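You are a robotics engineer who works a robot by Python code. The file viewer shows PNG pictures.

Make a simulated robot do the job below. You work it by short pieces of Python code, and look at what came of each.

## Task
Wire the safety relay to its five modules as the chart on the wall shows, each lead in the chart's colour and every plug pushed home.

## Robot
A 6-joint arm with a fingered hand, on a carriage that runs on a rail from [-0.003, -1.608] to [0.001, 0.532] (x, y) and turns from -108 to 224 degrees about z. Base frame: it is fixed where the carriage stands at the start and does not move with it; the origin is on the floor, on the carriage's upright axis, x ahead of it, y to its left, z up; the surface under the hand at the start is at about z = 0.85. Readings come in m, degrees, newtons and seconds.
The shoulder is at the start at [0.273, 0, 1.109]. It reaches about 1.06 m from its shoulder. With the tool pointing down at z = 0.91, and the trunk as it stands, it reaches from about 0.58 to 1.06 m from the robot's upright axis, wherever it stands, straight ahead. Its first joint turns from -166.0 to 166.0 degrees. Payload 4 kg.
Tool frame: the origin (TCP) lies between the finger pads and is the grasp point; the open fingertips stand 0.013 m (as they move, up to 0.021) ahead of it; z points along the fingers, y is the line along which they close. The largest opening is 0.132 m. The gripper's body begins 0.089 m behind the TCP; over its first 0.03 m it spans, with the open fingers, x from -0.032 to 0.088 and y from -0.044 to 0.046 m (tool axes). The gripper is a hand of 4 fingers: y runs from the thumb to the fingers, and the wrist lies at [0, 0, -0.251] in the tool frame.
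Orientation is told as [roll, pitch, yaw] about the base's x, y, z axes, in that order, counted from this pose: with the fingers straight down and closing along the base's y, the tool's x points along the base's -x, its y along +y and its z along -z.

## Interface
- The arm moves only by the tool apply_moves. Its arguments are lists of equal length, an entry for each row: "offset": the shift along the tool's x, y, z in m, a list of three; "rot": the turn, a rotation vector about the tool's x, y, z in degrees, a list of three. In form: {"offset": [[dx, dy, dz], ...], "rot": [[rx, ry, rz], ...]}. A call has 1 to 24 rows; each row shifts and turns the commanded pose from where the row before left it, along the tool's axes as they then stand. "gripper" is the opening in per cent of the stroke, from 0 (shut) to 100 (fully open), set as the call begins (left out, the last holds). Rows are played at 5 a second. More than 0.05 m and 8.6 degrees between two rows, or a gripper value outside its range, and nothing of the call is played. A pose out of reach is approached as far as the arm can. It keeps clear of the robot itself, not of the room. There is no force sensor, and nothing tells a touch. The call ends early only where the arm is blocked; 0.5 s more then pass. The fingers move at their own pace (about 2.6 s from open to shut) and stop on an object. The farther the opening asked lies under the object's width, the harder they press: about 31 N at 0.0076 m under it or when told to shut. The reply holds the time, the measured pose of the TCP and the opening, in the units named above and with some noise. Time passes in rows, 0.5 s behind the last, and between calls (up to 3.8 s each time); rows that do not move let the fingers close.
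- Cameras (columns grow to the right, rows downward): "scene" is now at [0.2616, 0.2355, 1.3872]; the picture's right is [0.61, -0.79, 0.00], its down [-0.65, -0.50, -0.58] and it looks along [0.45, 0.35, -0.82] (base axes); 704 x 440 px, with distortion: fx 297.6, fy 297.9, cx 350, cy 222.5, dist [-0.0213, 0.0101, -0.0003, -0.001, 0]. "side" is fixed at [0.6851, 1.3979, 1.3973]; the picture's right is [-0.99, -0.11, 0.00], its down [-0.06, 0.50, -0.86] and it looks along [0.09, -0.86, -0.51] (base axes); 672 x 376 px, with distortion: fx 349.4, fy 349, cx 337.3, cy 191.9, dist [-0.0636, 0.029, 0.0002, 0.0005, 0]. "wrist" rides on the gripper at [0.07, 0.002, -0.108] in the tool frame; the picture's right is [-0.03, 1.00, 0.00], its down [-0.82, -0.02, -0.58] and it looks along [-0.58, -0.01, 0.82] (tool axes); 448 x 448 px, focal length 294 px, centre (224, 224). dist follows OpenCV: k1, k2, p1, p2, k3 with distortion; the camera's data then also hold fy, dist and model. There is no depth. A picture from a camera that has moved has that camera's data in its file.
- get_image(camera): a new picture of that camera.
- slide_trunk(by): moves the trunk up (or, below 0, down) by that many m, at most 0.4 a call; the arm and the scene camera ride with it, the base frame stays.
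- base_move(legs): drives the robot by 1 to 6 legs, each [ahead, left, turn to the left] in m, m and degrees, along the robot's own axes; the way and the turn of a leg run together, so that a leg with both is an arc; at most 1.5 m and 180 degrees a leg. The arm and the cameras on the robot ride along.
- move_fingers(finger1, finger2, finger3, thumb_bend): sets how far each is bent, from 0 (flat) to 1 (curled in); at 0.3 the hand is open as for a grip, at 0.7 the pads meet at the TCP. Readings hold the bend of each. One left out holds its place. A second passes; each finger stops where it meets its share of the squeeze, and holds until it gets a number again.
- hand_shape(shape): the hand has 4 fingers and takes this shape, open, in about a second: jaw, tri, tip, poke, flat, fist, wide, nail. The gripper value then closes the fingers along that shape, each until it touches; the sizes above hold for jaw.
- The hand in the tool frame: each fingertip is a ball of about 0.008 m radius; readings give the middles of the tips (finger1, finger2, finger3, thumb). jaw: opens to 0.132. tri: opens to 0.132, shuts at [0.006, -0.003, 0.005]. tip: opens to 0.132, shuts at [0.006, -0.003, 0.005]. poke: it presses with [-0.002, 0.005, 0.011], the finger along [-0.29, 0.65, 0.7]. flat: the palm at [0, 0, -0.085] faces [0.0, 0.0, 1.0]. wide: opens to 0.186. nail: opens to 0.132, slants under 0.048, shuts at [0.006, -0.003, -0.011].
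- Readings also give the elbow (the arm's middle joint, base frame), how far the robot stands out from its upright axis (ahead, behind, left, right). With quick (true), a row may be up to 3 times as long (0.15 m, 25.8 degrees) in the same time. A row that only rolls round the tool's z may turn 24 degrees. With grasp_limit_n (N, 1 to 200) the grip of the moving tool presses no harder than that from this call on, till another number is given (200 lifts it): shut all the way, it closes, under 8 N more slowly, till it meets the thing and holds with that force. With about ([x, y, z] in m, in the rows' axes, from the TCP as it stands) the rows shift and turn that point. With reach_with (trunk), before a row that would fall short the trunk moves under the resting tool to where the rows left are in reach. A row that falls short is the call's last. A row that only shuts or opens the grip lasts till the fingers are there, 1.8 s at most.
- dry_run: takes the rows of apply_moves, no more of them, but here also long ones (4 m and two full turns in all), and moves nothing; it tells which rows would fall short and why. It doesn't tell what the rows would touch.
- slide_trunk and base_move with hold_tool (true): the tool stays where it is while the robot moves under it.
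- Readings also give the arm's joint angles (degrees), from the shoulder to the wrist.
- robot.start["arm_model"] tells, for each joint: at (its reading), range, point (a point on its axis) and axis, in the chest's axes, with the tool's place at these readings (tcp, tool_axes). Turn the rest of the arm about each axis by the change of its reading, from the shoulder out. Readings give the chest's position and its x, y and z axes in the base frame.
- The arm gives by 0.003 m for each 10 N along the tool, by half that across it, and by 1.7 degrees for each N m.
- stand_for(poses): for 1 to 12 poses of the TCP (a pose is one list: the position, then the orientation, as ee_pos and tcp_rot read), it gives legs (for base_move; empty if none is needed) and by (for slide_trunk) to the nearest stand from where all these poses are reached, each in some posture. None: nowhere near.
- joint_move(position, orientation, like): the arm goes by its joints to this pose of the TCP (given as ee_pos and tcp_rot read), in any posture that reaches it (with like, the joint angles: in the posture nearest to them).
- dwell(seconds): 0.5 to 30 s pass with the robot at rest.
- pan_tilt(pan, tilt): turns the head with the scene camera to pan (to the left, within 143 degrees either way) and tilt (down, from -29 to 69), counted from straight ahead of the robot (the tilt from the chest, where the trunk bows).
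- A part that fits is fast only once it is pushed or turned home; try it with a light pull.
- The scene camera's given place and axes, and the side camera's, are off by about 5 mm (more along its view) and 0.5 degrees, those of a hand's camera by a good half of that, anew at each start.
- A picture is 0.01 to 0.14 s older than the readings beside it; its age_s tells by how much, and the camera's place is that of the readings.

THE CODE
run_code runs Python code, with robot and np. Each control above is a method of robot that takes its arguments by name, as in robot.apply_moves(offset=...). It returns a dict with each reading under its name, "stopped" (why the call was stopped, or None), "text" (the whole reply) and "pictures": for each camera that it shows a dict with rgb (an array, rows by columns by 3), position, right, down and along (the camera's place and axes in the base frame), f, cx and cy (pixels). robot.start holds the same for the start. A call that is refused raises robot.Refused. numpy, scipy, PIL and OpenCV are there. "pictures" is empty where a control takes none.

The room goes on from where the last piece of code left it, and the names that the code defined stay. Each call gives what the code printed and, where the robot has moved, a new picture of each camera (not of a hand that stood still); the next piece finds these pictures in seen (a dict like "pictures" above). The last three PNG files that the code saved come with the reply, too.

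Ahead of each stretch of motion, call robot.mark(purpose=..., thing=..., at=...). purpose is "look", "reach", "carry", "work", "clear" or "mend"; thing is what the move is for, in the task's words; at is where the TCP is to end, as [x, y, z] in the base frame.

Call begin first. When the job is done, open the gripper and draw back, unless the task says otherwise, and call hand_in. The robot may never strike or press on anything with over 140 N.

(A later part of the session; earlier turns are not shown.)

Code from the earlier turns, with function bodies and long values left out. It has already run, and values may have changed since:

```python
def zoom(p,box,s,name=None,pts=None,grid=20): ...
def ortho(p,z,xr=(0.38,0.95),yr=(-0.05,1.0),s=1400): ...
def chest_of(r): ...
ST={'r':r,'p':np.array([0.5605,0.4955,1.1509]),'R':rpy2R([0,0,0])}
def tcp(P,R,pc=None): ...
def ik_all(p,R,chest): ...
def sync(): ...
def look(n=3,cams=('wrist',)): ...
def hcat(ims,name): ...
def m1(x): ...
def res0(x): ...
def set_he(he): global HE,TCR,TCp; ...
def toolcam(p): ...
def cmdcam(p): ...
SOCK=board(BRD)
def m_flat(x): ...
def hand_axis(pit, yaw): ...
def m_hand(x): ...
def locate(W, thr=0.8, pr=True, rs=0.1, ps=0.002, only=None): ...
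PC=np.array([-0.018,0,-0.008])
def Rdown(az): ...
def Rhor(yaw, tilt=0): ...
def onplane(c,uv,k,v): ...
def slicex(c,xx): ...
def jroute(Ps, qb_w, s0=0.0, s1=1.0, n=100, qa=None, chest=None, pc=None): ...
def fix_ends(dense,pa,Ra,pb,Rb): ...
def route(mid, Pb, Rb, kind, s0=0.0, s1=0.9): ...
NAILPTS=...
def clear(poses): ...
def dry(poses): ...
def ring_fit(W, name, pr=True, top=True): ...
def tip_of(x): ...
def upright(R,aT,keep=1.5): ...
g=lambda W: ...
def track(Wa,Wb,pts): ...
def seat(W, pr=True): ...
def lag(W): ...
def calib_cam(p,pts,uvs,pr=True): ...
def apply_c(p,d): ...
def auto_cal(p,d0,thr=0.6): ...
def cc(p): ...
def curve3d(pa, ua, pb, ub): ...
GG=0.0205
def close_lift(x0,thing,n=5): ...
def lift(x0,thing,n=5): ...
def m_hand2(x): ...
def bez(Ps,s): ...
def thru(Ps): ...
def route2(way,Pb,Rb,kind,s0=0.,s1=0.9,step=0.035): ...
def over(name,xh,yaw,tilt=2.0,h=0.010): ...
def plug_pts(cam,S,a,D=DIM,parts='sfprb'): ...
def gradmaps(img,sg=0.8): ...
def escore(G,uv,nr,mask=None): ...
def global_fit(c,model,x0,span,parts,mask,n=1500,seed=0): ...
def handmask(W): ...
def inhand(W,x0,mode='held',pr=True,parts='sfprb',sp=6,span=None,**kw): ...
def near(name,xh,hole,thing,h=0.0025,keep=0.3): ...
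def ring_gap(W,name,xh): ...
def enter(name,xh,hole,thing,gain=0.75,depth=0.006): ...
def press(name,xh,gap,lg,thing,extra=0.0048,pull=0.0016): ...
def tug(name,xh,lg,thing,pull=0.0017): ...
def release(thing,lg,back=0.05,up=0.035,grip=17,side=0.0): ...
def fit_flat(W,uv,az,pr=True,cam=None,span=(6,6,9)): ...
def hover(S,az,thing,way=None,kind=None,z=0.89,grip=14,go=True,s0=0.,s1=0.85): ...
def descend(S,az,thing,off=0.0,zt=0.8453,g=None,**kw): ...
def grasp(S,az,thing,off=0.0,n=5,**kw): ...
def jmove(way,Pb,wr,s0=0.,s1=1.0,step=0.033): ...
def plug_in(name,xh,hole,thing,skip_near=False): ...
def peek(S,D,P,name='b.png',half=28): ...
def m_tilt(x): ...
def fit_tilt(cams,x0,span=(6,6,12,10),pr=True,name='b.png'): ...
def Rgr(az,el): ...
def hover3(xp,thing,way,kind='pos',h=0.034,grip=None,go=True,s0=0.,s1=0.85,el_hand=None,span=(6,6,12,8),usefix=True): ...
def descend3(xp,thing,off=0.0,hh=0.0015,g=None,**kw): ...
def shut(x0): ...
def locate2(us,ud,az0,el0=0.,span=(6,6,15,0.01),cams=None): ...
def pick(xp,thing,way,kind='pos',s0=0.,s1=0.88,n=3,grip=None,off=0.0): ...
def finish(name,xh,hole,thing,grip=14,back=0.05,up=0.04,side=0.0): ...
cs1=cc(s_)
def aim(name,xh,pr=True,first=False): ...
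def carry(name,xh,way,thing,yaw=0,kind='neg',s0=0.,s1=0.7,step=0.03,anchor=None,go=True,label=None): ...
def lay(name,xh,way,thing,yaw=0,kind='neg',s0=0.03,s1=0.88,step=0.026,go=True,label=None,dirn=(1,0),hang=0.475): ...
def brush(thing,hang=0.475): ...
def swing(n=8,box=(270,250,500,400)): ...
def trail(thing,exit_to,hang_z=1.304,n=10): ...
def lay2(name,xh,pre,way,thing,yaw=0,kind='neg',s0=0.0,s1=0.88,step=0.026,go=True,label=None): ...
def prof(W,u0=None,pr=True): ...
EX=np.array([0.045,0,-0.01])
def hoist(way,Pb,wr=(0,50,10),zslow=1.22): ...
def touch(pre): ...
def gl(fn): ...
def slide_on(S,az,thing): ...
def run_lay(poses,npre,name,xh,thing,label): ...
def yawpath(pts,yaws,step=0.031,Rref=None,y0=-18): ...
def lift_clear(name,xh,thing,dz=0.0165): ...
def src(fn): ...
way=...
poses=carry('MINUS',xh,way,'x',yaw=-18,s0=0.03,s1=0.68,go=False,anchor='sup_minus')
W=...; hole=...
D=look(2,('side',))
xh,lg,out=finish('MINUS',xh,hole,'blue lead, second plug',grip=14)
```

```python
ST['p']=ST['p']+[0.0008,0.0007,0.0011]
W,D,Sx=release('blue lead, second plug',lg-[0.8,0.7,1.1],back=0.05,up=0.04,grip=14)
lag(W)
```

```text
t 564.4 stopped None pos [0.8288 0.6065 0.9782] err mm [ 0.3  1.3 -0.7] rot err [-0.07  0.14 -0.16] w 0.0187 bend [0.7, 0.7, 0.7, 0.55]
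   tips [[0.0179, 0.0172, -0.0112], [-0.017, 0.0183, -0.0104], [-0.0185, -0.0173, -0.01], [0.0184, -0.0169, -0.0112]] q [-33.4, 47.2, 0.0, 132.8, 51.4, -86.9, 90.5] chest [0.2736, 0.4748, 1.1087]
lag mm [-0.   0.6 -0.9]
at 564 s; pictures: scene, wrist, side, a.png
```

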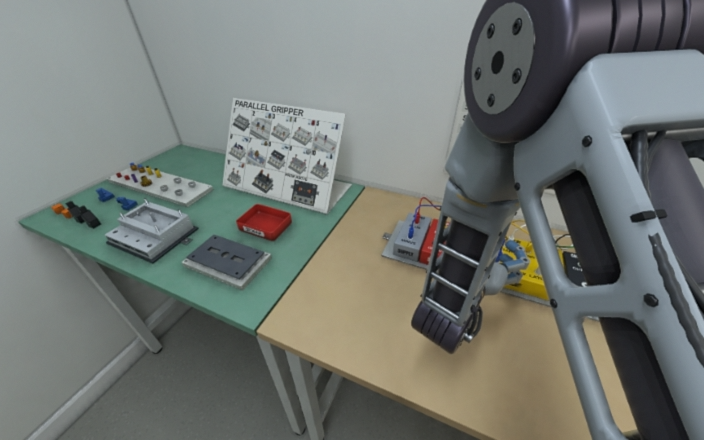

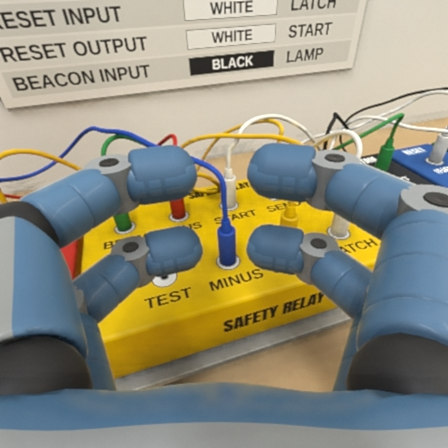

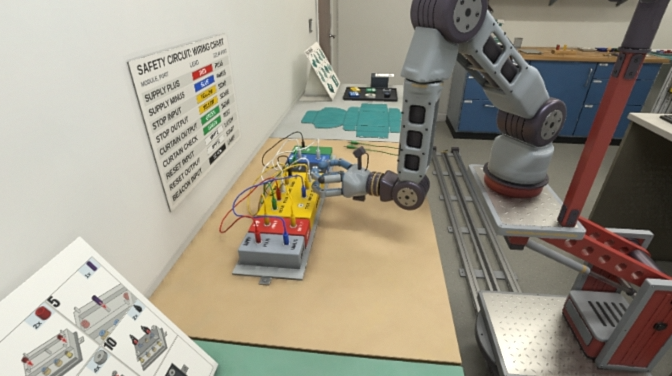

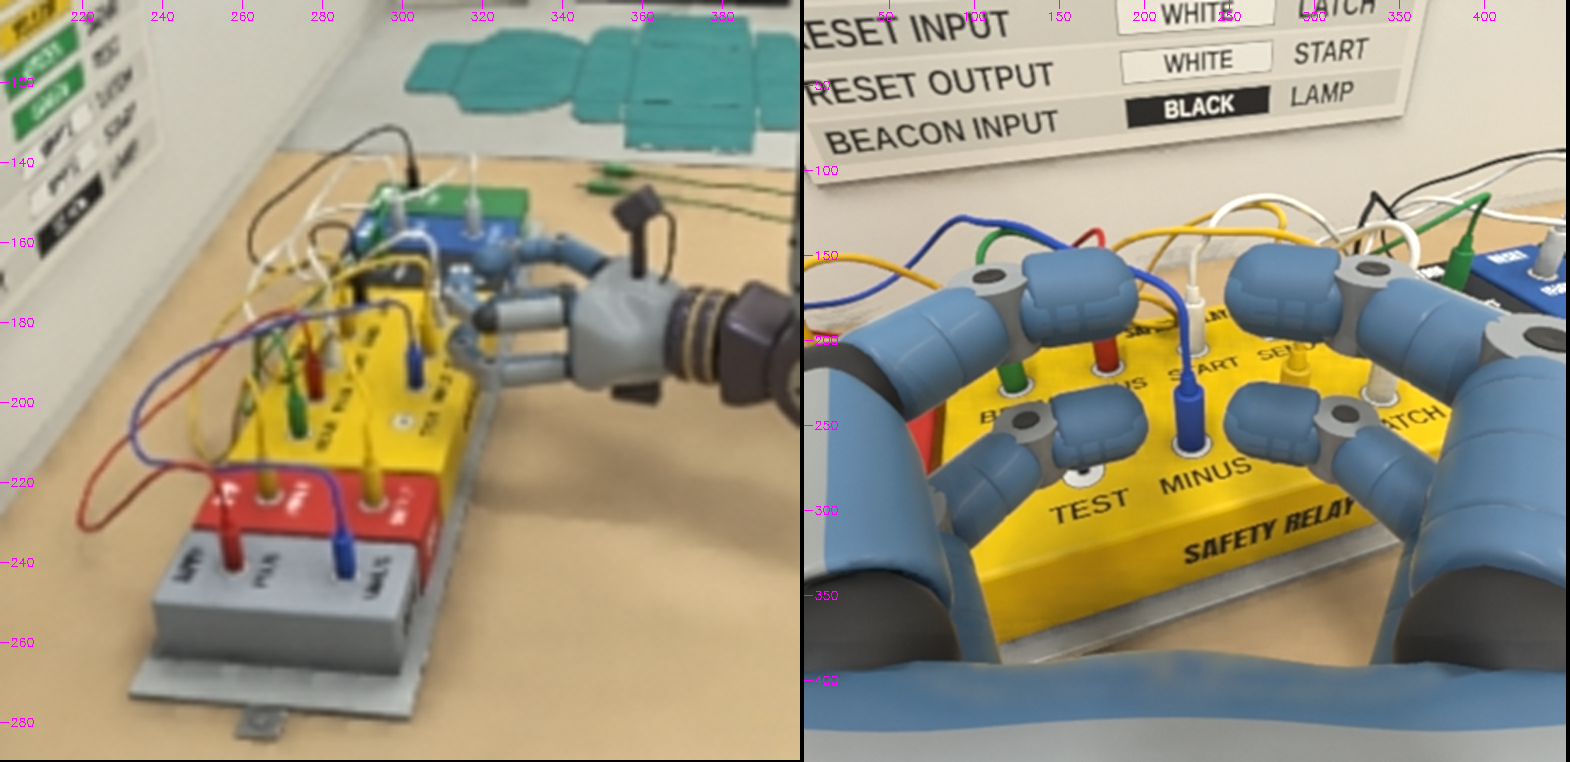

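```python
S_,D_=look(4,('scene','side')); cs=cc(S_); cd=cc(D_)
cand=[]
for k in ('S52','S51','S50','S49','S47','S46','S41','cs1','s_'):
    p=globals()[k]; print(k,p['cam'],p.get('st',{}).get('time'),np.round(p['position'],3))
ims=[ortho(cc(globals()[k]) if k!='cs1' else cs1,0.853,xr=(0.48,0.9),yr=(-0.02,0.26),s=1600) for k in ('S52','cs1','s_')]+[ortho(cd,0.853,xr=(0.48,0.9),yr=(-0.02,0.26),s=1600)]
hcat(ims,'a.png')
```

```text
S52 scene 133.9 [0.283 0.427 1.41 ]
S51 scene 127.2 [0.283 0.427 1.41 ]
S50 scene 112.7 [0.283 0.427 1.41 ]
S49 scene 110.6 [0.283 0.427 1.41 ]
S47 scene 102.7 [0.283 0.427 1.41 ]
S46 scene 97.5 [0.283 0.427 1.41 ]
S41 scene 90.9 [0.283 0.427 1.41 ]
cs1 scene None [0.283 0.432 1.408]
s_ scene None [0.283 0.427 1.41 ]
at 564 s; pictures: a.png
```

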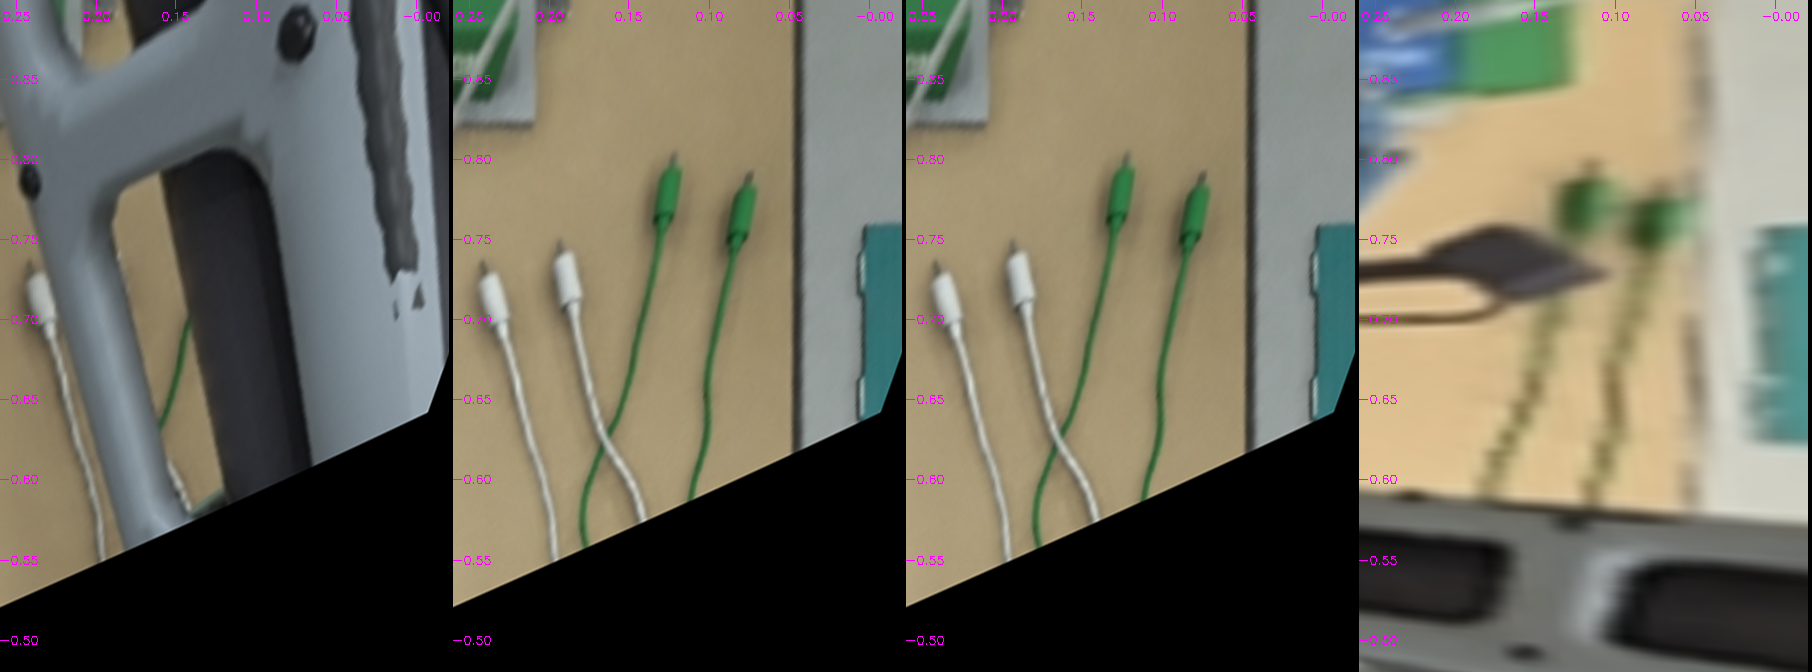

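```python
xg1=fit_tilt([cs1,cd],[793,123,-8,0],span=(5,5,8,0.01),name='a.png'); xg2=fit_tilt([cs1,cd],[782,77,-14,0],span=(5,5,8,0.01),name=None)
import contextlib,copy
@contextlib.contextmanager
def fake(y,P=None,R=None,kind='pos',dy=0):
    old=dict(ST); r=dict(ST['r']); r['chest position']=[0.2736,y,1.1088]; r['chest axes']=np.eye(3).tolist()
    if P is None: p=ST['p']+[0,y-ST['r']['chest position'][1],0]; R=ST['R']
    else:
        p=tcp(P,R); r['joint angles']=[q for q in ik_all(p,R,chest_of(r)) if (q[5]<0)==(kind=='neg') and abs(q[4])<166][0].tolist()
    ST['r']=r; ST['p']=p; ST['R']=R
    try: yield
    finally: ST.update(old)
S,a,_=m_tilt(xg1); Pg=np.r_[(S-GG*a)[:2],0.878]
xhn=np.array([20,0,-1.25,-89.5,0.5,5.75])
for y,yw in ((0.475,-25),(0.2,0),(0.2,-8)):
    print('--- carriage',y,yw)
    with fake(y,Pg,Rdown(xg1[2])):
        way=[[0.775,0.15,0.935],[0.785,0.24,0.995],[0.81,0.35,1.01],[0.85,0.405,0.985]]
        poses=carry('cur_check',xhn,way,'x',yaw=yw,kind='pos',s0=0.05,s1=0.88,go=False)
        print(np.array([np.r_[p+R@PC,R[:,2],R[:,0]] for p,R in poses[::3]]).round(2))
```

```text
plug x,y,az,el [787.45 125.93 -10.73   0.  ] score 5.08
plug x,y,az,el [775.21  79.48 -12.03  -0.  ] score 5.33
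--- carriage 0.475 -25
25 rows; max ik err 1e-05 min margin 9.5 min|j6| 38.7 max dq [ 3.  4.  0.  3. 10.  3.  2.] q end [  -5.   49.    0.  132. -150.   88.  -89.]
  wrist x 0.631 0.808 z min 0.978 j1 min -9.0
  clearance mm [ 35  53  66  77  87  96 103 109 114 117 108 111 112 112 112 111 109 101  99  96  67  58  38  18   8] x max 0.884
[[  35.   42.    0.   99.   -0.   39. -115.]
 [  28.   38.    0.   99.  -20.   45. -112.]
 [  19.   35.    0.  102.  -40.   51. -108.]
 [  10.   34.    0.  107.  -59.   57. -105.]
 [   1.   34.    0.  115.  -77.   63. -102.]
 [  -5.   35.    0.  124.  -96.   69.  -99.]
 [  -9.   36.    0.  133. -117.   76.  -96.]
 [  -6.   41.    0.  137. -145.   84.  -91.]
 [  -5.   49.    0.  132. -150.   88.  -89.]]
[[ 0.77  0.13  0.89  0.01 -0.01 -1.   -0.98  0.18 -0.01]
 [ 0.78  0.15  0.94 -0.11 -0.22 -0.97 -0.98 -0.12  0.14]
 [ 0.78  0.18  0.97 -0.17 -0.47 -0.87 -0.86 -0.36  0.37]
 [ 0.78  0.22  0.99 -0.13 -0.71 -0.7  -0.63 -0.48  0.6 ]
 [ 0.79  0.26  1.    0.04 -0.87 -0.49 -0.37 -0.47  0.8 ]
 [ 0.79  0.3   1.01  0.3  -0.91 -0.3  -0.12 -0.35  0.93]
 [ 0.81  0.35  1.01  0.6  -0.78 -0.16  0.04 -0.17  0.98]
 [ 0.84  0.4   0.99  0.87 -0.48 -0.07  0.06 -0.04  1.  ]
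 [ 0.87  0.41  0.95  0.9  -0.42 -0.06  0.06 -0.03  1.  ]]
--- carriage 0.2 0
27 rows; max ik err 1e-05 min margin 14.0 min|j6| 27.4 max dq [ 3.  4.  0.  2. 10.  4.  1.] q end [ -31.   50.    0.  127. -149.   84.  -92.]
  wrist x 0.591 0.753 z min 0.978 j1 min -37.0
  clearance mm [ 35  51  64  75  84  92  98 104 110 115 118 115 118 120 121 121 121 130 130 129 101  98  67  57  38  18   8] x max 0.877
[[   8.   33.    0.  119.   -0.   27.  -87.]
 [   2.   28.    0.  118.  -17.   34.  -88.]
 [  -6.   26.    0.  118.  -35.   40.  -88.]
 [ -15.   26.    0.  119.  -51.   46.  -89.]
 [ -24.   27.    0.  121.  -67.   52.  -90.]
 [ -31.   28.    0.  125.  -84.   59.  -90.]
 [ -36.   31.    0.  130. -103.   65.  -91.]
 [ -36.   36.    0.  133. -125.   74.  -92.]
 [ -31.   45.    0.  130. -148.   82.  -92.]]
[[ 0.77  0.13  0.89  0.02 -0.   -1.   -0.98  0.18 -0.02]
 [ 0.77  0.15  0.93  0.02 -0.17 -0.99 -0.98 -0.18  0.01]
 [ 0.78  0.17  0.96  0.06 -0.36 -0.93 -0.85 -0.51  0.14]
 [ 0.78  0.21  0.98  0.17 -0.54 -0.83 -0.62 -0.71  0.33]
 [ 0.79  0.24  1.    0.35 -0.64 -0.68 -0.34 -0.76  0.55]
 [ 0.79  0.28  1.01  0.56 -0.65 -0.51 -0.09 -0.66  0.74]
 [ 0.8   0.32  1.01  0.78 -0.54 -0.33  0.08 -0.44  0.89]
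 [ 0.82  0.37  1.01  0.94 -0.29 -0.17  0.12 -0.18  0.98]
 [ 0.86  0.41  0.98  1.    0.   -0.06  0.06 -0.    1.  ]]
--- carriage 0.2 -8
27 rows; max ik err 1e-05 min margin 17.9 min|j6| 27.4 max dq [3. 4. 0. 2. 9. 3. 1.] q end [ -34.   50.    0.  124. -137.   82.  -94.]
  wrist x 0.602 0.754 z min 0.978 j1 min -38.0
  clearance mm [ 35  52  64  76  85  93 100 106 112 116 120 116 119 122 123 123 123 121 119 115 101  98  66  57  37  18   8] x max 0.879
[[   8.   33.    0.  119.   -0.   27.  -87.]
 [   2.   28.    0.  118.  -16.   34.  -88.]
 [  -6.   26.    0.  117.  -33.   40.  -89.]
 [ -15.   26.    0.  118.  -48.   46.  -90.]
 [ -24.   27.    0.  120.  -64.   52.  -91.]
 [ -31.   29.    0.  123.  -79.   59.  -92.]
 [ -36.   32.    0.  127.  -96.   65.  -93.]
 [ -38.   37.    0.  129. -116.   73.  -94.]
 [ -35.   46.    0.  127. -136.   81.  -95.]]
[[ 0.77  0.13  0.89  0.02 -0.   -1.   -0.98  0.18 -0.02]
 [ 0.77  0.15  0.93  0.02 -0.16 -0.99 -0.99 -0.17  0.01]
 [ 0.78  0.18  0.96  0.05 -0.35 -0.94 -0.86 -0.49  0.13]
 [ 0.78  0.21  0.98  0.16 -0.52 -0.84 -0.64 -0.7   0.31]
 [ 0.79  0.25  1.    0.32 -0.63 -0.7  -0.38 -0.77  0.52]
 [ 0.79  0.28  1.01  0.52 -0.66 -0.53 -0.13 -0.68  0.72]
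 [ 0.8   0.32  1.01  0.73 -0.58 -0.35  0.05 -0.48  0.88]
 [ 0.82  0.37  1.01  0.91 -0.38 -0.18  0.11 -0.21  0.97]
 [ 0.86  0.41  0.97  0.99 -0.14 -0.06  0.06 -0.01  1.  ]]
at 564 s; pictures: a.png
```

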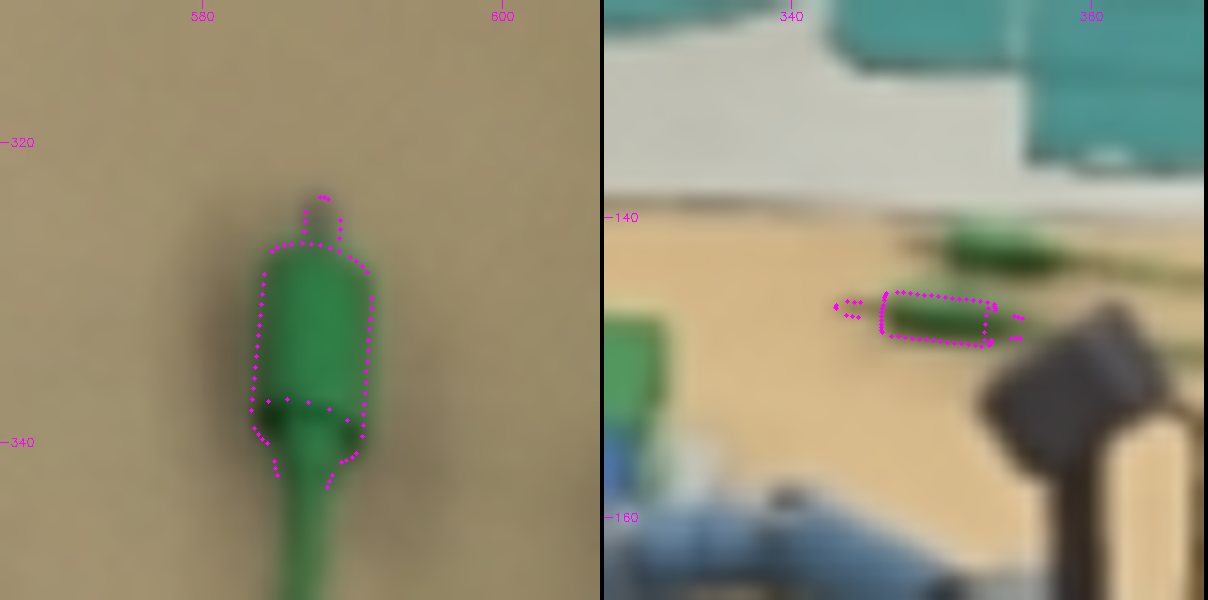

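```python
robot.mark(purpose='reach', thing='green lead for CURTAIN CHECK', at=(ST['p']+[0,-0.27,0]).tolist())
p0=ST['p'].copy()
r=robot.base_move(legs=[[0,-0.27,0]]); ST['r']=r; print(r['stopped'],r['ee_pos'],r['robot x, y, heading'])
sync(); W=look(3); lg=lag(W); ST['p']=ST['p']+lg*1e-3
S_,D_=look(3,('scene','side')); cs=cc(S_); cd=cc(D_)
xg1=fit_tilt([cs,cd],xg1,span=(5,5,6,0.01),name='a.png')
S,a,_=m_tilt(xg1)
way=[[0.785,0.29,0.985],[0.768,0.20,0.975],[0.767,0.14,0.935]]
poses=hover(S,xg1[2],'x',way=way,kind='pos',go=False,s0=0.03,s1=0.88)
print(np.array([np.r_[p+R@PC,R[:,2],R[:,0]] for p,R in poses[::3]]).round(2))
H=np.array([p+NAILPTS@R.T for p,R in poses]); print(H[...,0].max(1).round(3))
```

```text
None [0.8267, 0.3357, 0.9781] [-0.0001, 0.2019, -0.2]
lag mm [ 0.6 -0.1  0.4]
plug x,y,az,el [789.13 125.22  -8.74   0.  ] score 3.24
27 rows; max ik err 1e-05 min margin 3.3 min|j6| 2.0 max dq [2. 4. 0. 3. 2. 5. 8.] q end [  9.  33.   0. 118.  -0.  29. -90.]
  wrist x 0.576 0.751 z min 1.002 j1 min -33.0
  clearance mm [ 53  86  92  98 104 107 107 107 107 106 107 107 107 107 103 101  97  93  90  86  83  80  76  73  69  47  35] x max 0.827
[[ 0.81  0.33  0.97  0.95 -0.31 -0.08  0.08 -0.    1.  ]
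 [ 0.8   0.31  0.98  0.93 -0.24 -0.29  0.35  0.29  0.89]
 [ 0.78  0.28  0.99  0.87 -0.16 -0.47  0.46  0.6   0.65]
 [ 0.77  0.25  0.99  0.78 -0.1  -0.61  0.39  0.85  0.36]
 [ 0.77  0.22  0.98  0.67 -0.06 -0.74  0.16  0.98  0.07]
 [ 0.77  0.19  0.97  0.53 -0.02 -0.85 -0.18  0.98 -0.14]
 [ 0.77  0.17  0.96  0.37  0.   -0.93 -0.54  0.82 -0.21]
 [ 0.77  0.15  0.94  0.19  0.01 -0.98 -0.83  0.53 -0.16]
 [ 0.77  0.14  0.92  0.01  0.   -1.   -0.99  0.17 -0.01]]
[0.827 0.825 0.822 0.818 0.814 0.812 0.811 0.809 0.807 0.807 0.807 0.806 0.804 0.802 0.801 0.803 0.804 0.805 0.804 0.803 0.801 0.798 0.798 0.8   0.805 0.806 0.807]
at 566 s; pictures: scene, wrist, side, a.png
```

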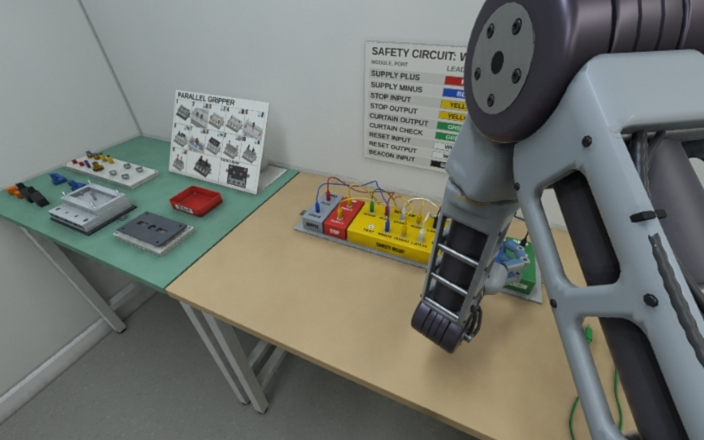

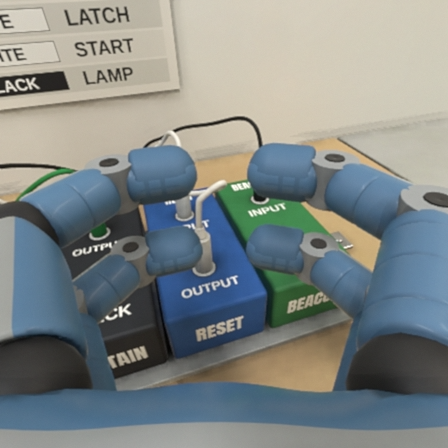

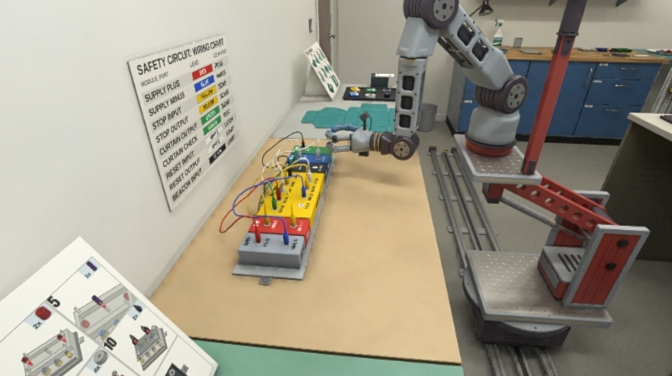

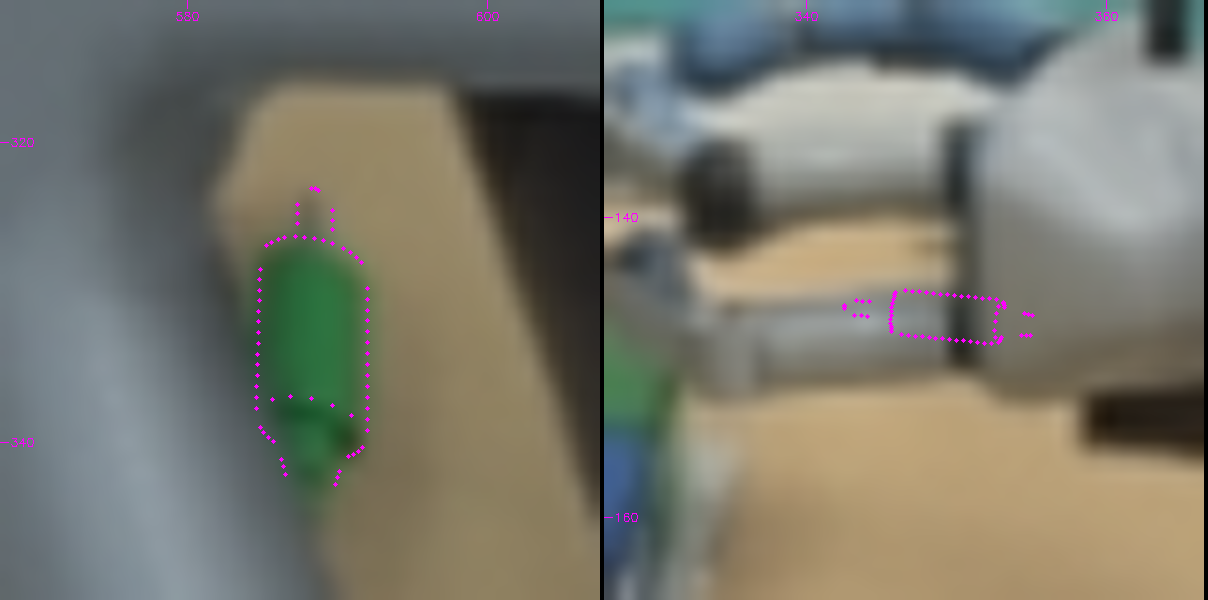

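```python
xg1=np.array([788.0,125.5,-10.0,0]); S,a,_=m_tilt(xg1)
for way in ([[0.812,0.285,0.99],[0.805,0.20,0.985],[0.775,0.14,0.935]],[[0.815,0.29,1.0],[0.815,0.205,1.0],[0.778,0.14,0.945]]):
    poses=hover(S,xg1[2],'x',way=way,kind='pos',go=False,s0=0.0,s1=0.88)
    H=np.array([p+NAILPTS@R.T for p,R in poses]); print(np.array([np.linalg.norm(h[:,:2]-SOCK['res_out'][:2],axis=1).min() for h in H]).round(3)[:12]); dry(poses)
```

```text
27 rows; max ik err 1e-05 min margin 7.6 min|j6| 1.3 max dq [2. 4. 0. 2. 2. 6. 8.] q end [  9.  33.   0. 118.  -0.  29. -89.]
  wrist x 0.589 0.753 z min 1.003 j1 min -33.0
  clearance mm [ 51  54  58 101 103 100 106 101  96  91 113 107  99  91 108 102 101  97  92  88  84  80  77  73  68  47  35] x max 0.844
[0.035 0.031 0.029 0.029 0.031 0.034 0.04  0.047 0.056 0.066 0.075 0.081]
every row is in reach
27 rows; max ik err 1e-05 min margin 7.8 min|j6| 0.3 max dq [3. 4. 0. 2. 3. 6. 9.] q end [  9.  33.   0. 118.  -0.  29. -89.]
  wrist x 0.589 0.754 z min 1.005 j1 min -33.0
  clearance mm [ 52  59  65 110 114 112 118 111 109 103  96 119 110 102  93 112 110 104  99  94  90  85  80  76  71  47  35] x max 0.851
[0.035 0.031 0.028 0.027 0.029 0.032 0.037 0.045 0.054 0.065 0.07  0.076]
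every row is in reach
at 566 s; pictures: scene, wrist, side
```

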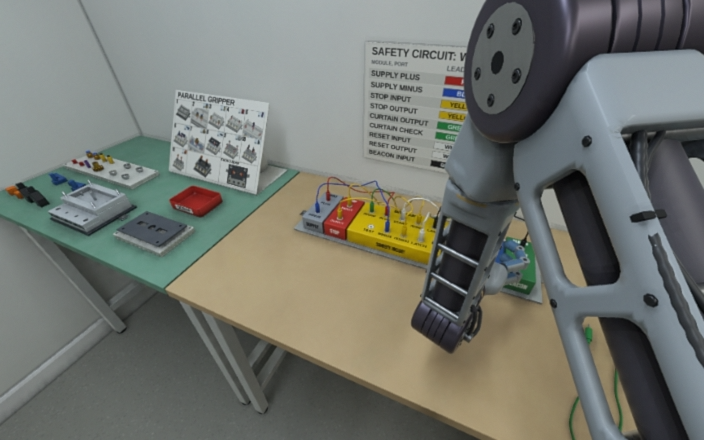

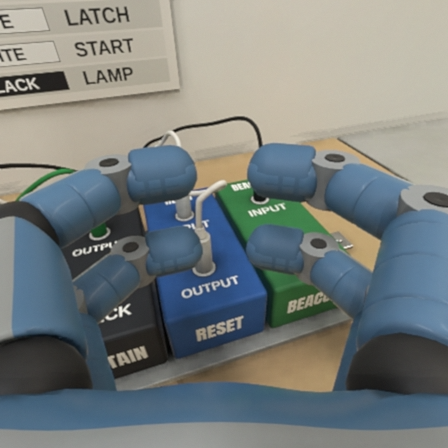

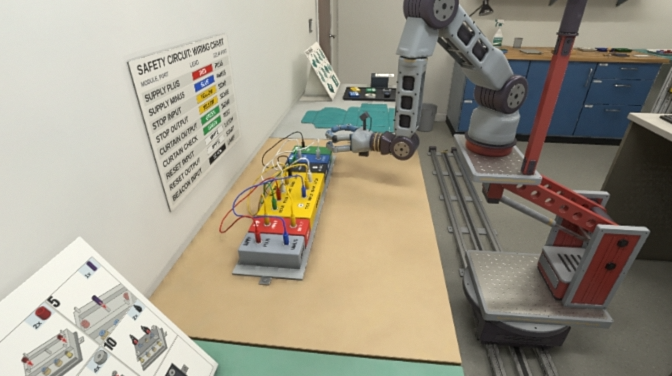

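```python
way=[[0.810,0.285,0.99],[0.803,0.20,0.985],[0.775,0.14,0.935]]
W,xh,ok=pick(xg1,'green lead, first plug',way=way,s0=0.0,s1=0.88,grip=13)
print(xh,ok)
```

```text
27 rows; max ik err 1e-05 min margin 7.3 min|j6| 1.3 max dq [2. 4. 0. 2. 2. 6. 8.] q end [  9.  33.   0. 118.  -0.  29. -89.]
  wrist x 0.589 0.753 z min 1.003 j1 min -33.0
  clearance mm [ 51  54  94 101 103 109 106 101  96  91 113 107  99  92 108 103 102  97  92  88  84  80  76  72  68  47  35] x max 0.842
t 573.3 stopped None pos [0.7519 0.1314 0.8835] err mm [ 1.8 -0.8  1.5] rot err [-0.1   0.02  0.  ] w 0.0177 bend [0.7, 0.7, 0.7, 0.55]
   tips [[0.0179, 0.0172, -0.0112], [-0.0182, 0.0163, -0.0117], [-0.0181, -0.0166, -0.011], [0.0184, -0.0169, -0.0112]] q [8.4, 33.1, 0.0, 117.7, -0.2, 29.2, -88.2] chest [0.273, 0.2035, 1.1096]
flat [785.22 126.55  -9.49] rms 0.41 score 3.46
t 574.8 stopped None pos [0.7486 0.1312 0.8465] err mm [ 1.3 -1.7  1.2] rot err [-0.13 -0.18 -0.01] w 0.0178 bend [0.7, 0.71, 0.71, 0.55]
   tips [[0.0179, 0.0172, -0.0112], [-0.0182, 0.0163, -0.0117], [-0.0184, -0.0158, -0.0111], [0.0184, -0.0169, -0.0112]] q [8.5, 37.1, 0.0, 118.4, -0.4, 24.4, -88.6] chest [0.2729, 0.2035, 1.1098]
lag mm [ 0.6 -0.9  1.2]
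in hand g,y,h,pitch,yaw,r [ 20.97   0.68  -1.43 -89.63   0.06   5.79] rms 0.58 score 3.35 tip [-52.98   0.71  -9.2 ]
t 576.1 stopped None pos [0.7489 0.1314 0.8463] err mm [ 1.6 -1.5  1. ] rot err [-0.12 -0.08 -0.11] w 0.0045 bend [0.75, 0.72, 0.73, 0.61]
   tips [[0.0179, 0.0066, -0.0113], [-0.0173, 0.0128, -0.0106], [-0.0189, -0.0124, -0.0114], [0.0194, -0.0079, -0.0108]] q [8.5, 37.1, 0.0, 118.3, -0.3, 24.6, -88.6] chest [0.273, 0.2036, 1.1096]
in hand g,y,h,pitch,yaw,r [ 20.7    0.26  -1.42 -89.81   2.14   5.68] rms 0.28 score 2.91 tip [-52.68   1.56  -9.31]
front gap 25.2 [[0.0179, 0.0066, -0.0113], [-0.0173, 0.0128, -0.0106], [-0.0189, -0.0124, -0.0114], [0.0194, -0.0079, -0.0108]]
t 577.1 stopped None pos [0.7464 0.1328 0.8698] err mm [-0.9 -0.1  0.5] rot err [-0.13 -0.18 -0.11] w 0.004 bend [0.75, 0.73, 0.73, 0.86]
   tips [[0.0184, 0.0056, -0.0103], [-0.0182, 0.012, -0.012], [-0.0181, -0.0123, -0.0124], [0.0194, -0.0079, -0.0108]] q [8.4, 34.2, 0.0, 118.7, -0.3, 26.9, -88.6] chest [0.2731, 0.2035, 1.1097]
in hand g,y,h,pitch,yaw,r [ 21.     0.22  -1.42 -89.17   2.27   5.75] rms 0.36 score 3.38 tip [-52.99   1.61  -8.91]
front gap 24.3
held
[ 20.9987   0.2228  -1.4199 -89.1727   2.2712   5.755 ] True
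at 577 s; pictures: scene, wrist, side, b.png, a.png
```

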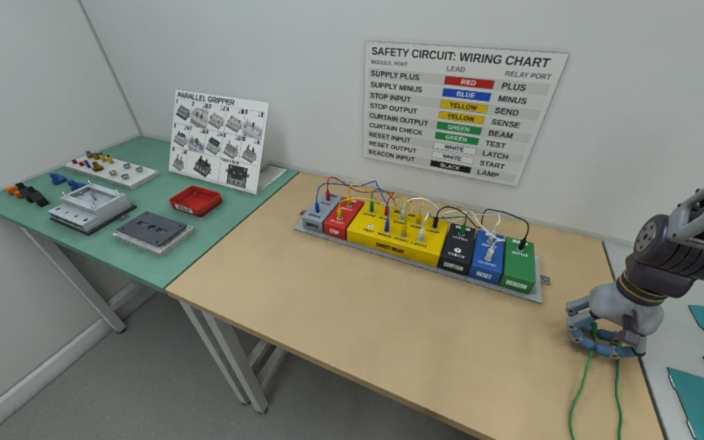

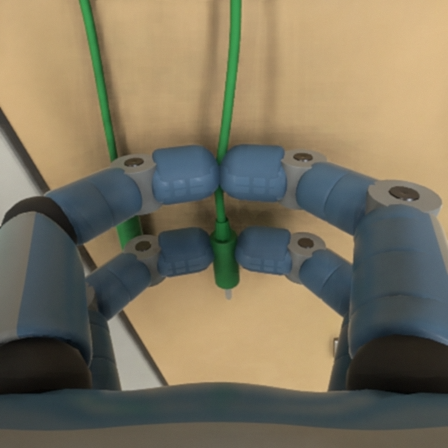

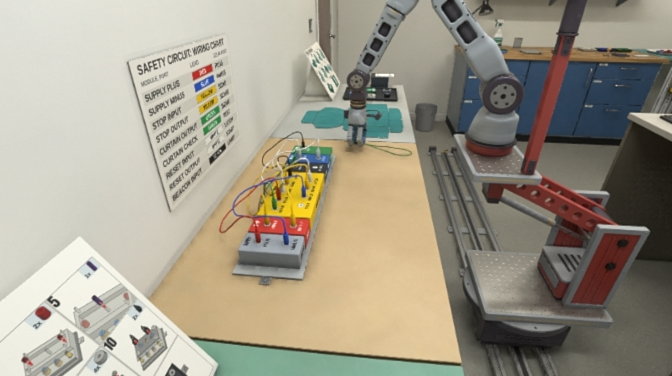

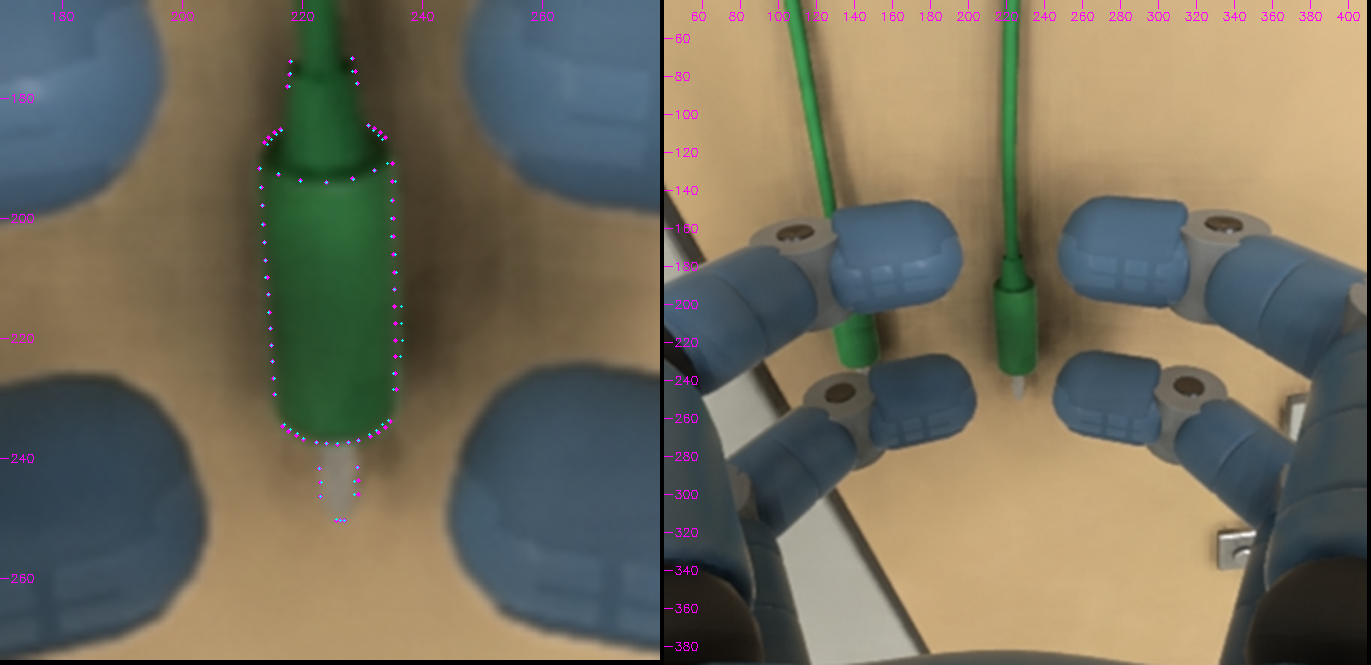

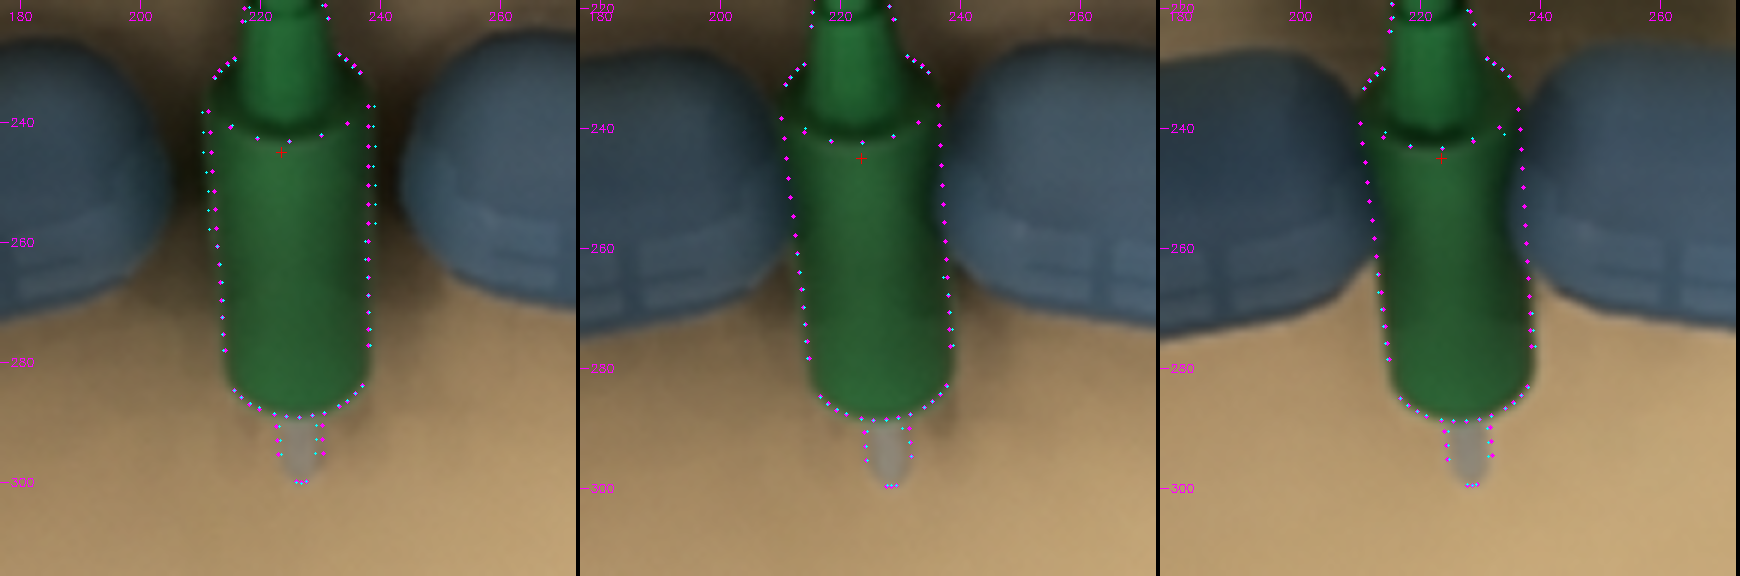

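```python
way=[[0.768,0.15,0.93],[0.765,0.235,0.98],[0.775,0.345,1.0],[0.812,0.40,0.997],[0.852,0.41,0.98]]
poses=carry('cur_check',xh,way,'x',yaw=-5,kind='pos',s0=0.05,s1=0.85,go=False)
print(np.array([np.r_[p+R@PC,R[:,2],R[:,0]] for p,R in poses[::3]]).round(2)); dry(poses)
S_=look(4,('scene',)); zoom(S_,(285,160,560,310),6,'a.png')
```

```text
27 rows; max ik err 1e-05 min margin 12.9 min|j6| 27.1 max dq [ 3.  3.  0.  4. 11.  4.  1.] q end [ -33.   50.    0.  125. -142.   82.  -91.]
  wrist x 0.568 0.748 z min 0.981 j1 min -41.0
  clearance mm [ 35  52  65  75  84  90  96 101 105 108 112 114 116 118 118 118 118 118 118 118 117 116 113  55  39  19   9] x max 0.879
[[   8.   33.    0.  119.   -0.   27.  -89.]
 [   2.   28.    0.  119.  -17.   34.  -89.]
 [  -7.   26.    0.  119.  -34.   40.  -90.]
 [ -16.   26.    0.  120.  -49.   47.  -90.]
 [ -26.   27.    0.  123.  -65.   53.  -90.]
 [ -33.   29.    0.  127.  -81.   59.  -90.]
 [ -39.   32.    0.  131.  -98.   66.  -91.]
 [ -40.   36.    0.  134. -120.   74.  -91.]
 [ -34.   45.    0.  128. -141.   81.  -92.]]
[[ 0.77  0.13  0.89  0.02 -0.   -1.   -0.99  0.16 -0.02]
 [ 0.77  0.15  0.93  0.01 -0.16 -0.99 -0.98 -0.2   0.02]
 [ 0.77  0.18  0.96  0.04 -0.36 -0.93 -0.84 -0.52  0.16]
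 [ 0.77  0.22  0.97  0.15 -0.53 -0.83 -0.6  -0.72  0.35]
 [ 0.76  0.26  0.99  0.32 -0.64 -0.69 -0.32 -0.76  0.56]
 [ 0.77  0.29  0.99  0.54 -0.66 -0.52 -0.07 -0.66  0.75]
 [ 0.77  0.33  1.    0.76 -0.55 -0.35  0.1  -0.44  0.89]
 [ 0.79  0.38  1.    0.93 -0.3  -0.19  0.14 -0.18  0.97]
 [ 0.86  0.41  0.98  0.99 -0.09 -0.07  0.07 -0.04  1.  ]]
every row is in reach
at 577 s; pictures: scene, wrist, side, a.png
```

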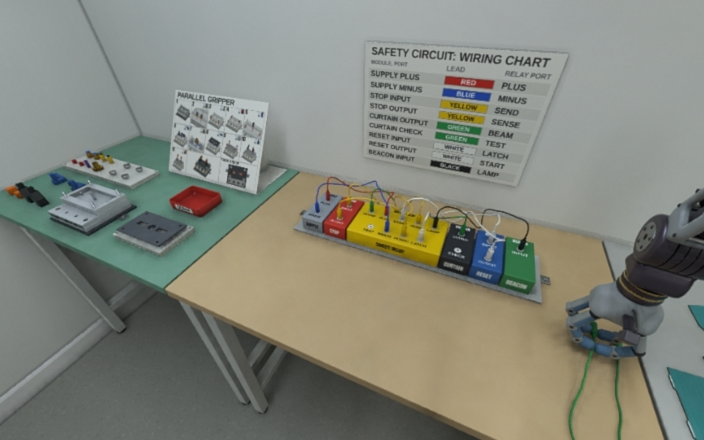

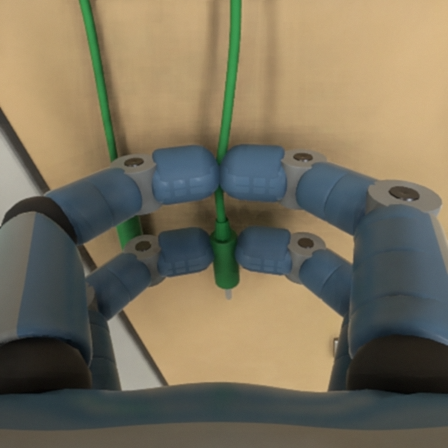

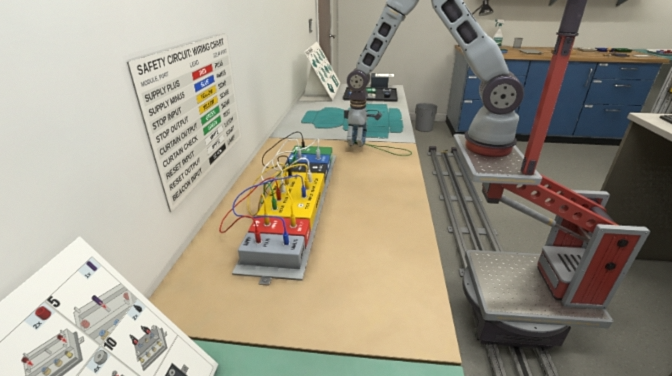

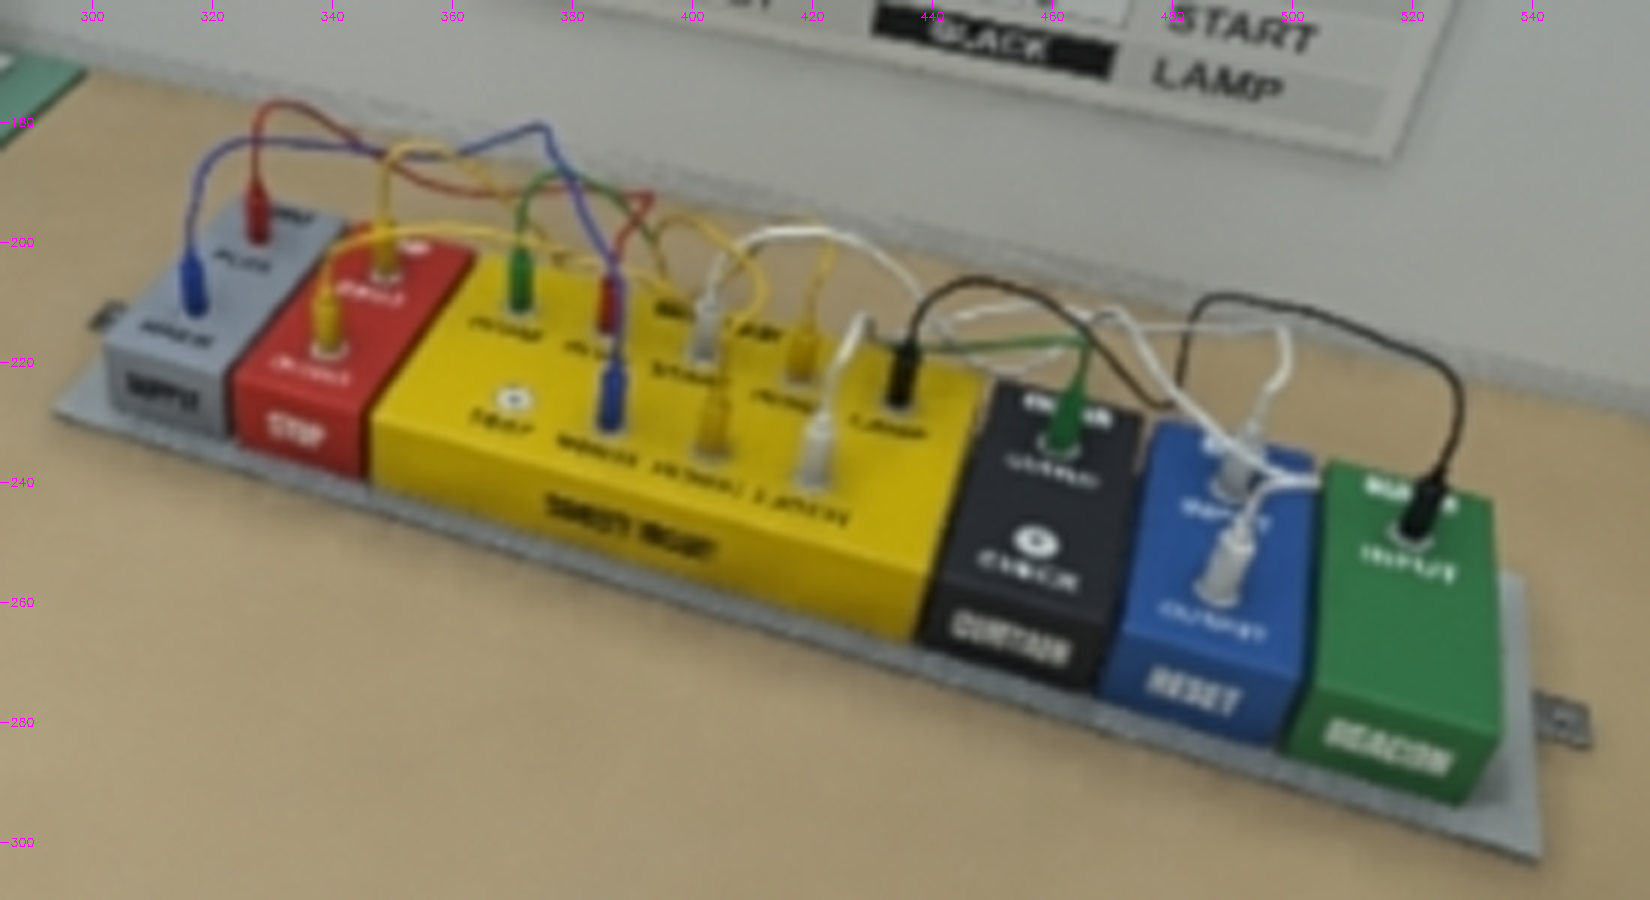

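```python
W,xh,hole=carry('cur_check',xh,way,'green lead, first plug',yaw=-5,kind='pos',s0=0.05,s1=0.85,label='CURTAIN CHECK')
D,Sx=look(2,('side','scene')); hcat([zoom(D,(270,100,440,220),5),zoom(Sx,(420,190,704,440),3)],'b.png')
```

```text
27 rows; max ik err 1e-05 min margin 12.9 min|j6| 27.1 max dq [ 3.  3.  0.  4. 11.  4.  1.] q end [ -33.   50.    0.  125. -142.   82.  -91.]
  wrist x 0.568 0.748 z min 0.981 j1 min -41.0
  clearance mm [ 35  52  65  75  84  90  96 101 105 108 112 114 116 118 118 118 118 118 118 118 117 116 113  55  39  19   9] x max 0.879
t 583.9 stopped None pos [0.881  0.4077 0.9636] err mm [ 2.9 -1.   0.1] rot err [ 0.14 -0.27  0.01] w 0.0006 bend [0.76, 0.74, 0.74, 0.85]
   tips [[0.0178, 0.0048, -0.0119], [-0.0189, 0.011, -0.0119], [-0.0179, -0.011, -0.0126], [0.0196, -0.0084, -0.0101]] q [-32.3, 50.1, 0.0, 125.2, -142.4, 82.6, -90.8] chest [0.273, 0.2035, 1.1097]
lag mm [ 1.8 -1.7 -0.3]
in hand g,y,h,pitch,yaw,r [ 20.64   0.3   -1.42 -89.48   1.81   5.84] rms 0.53 score 2.48 tip [-52.63   1.39  -9.1 ]
hole [0.8652 0.4109 0.8996] vs board [-0.5  0.8 -2.6] ring by size z 0.9033 hole-tip mm [ -0.29   0.85 -11.99] axis [-0.059  0.006 -0.998]
at 584 s; pictures: scene, wrist, side, a.png, b.png
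```

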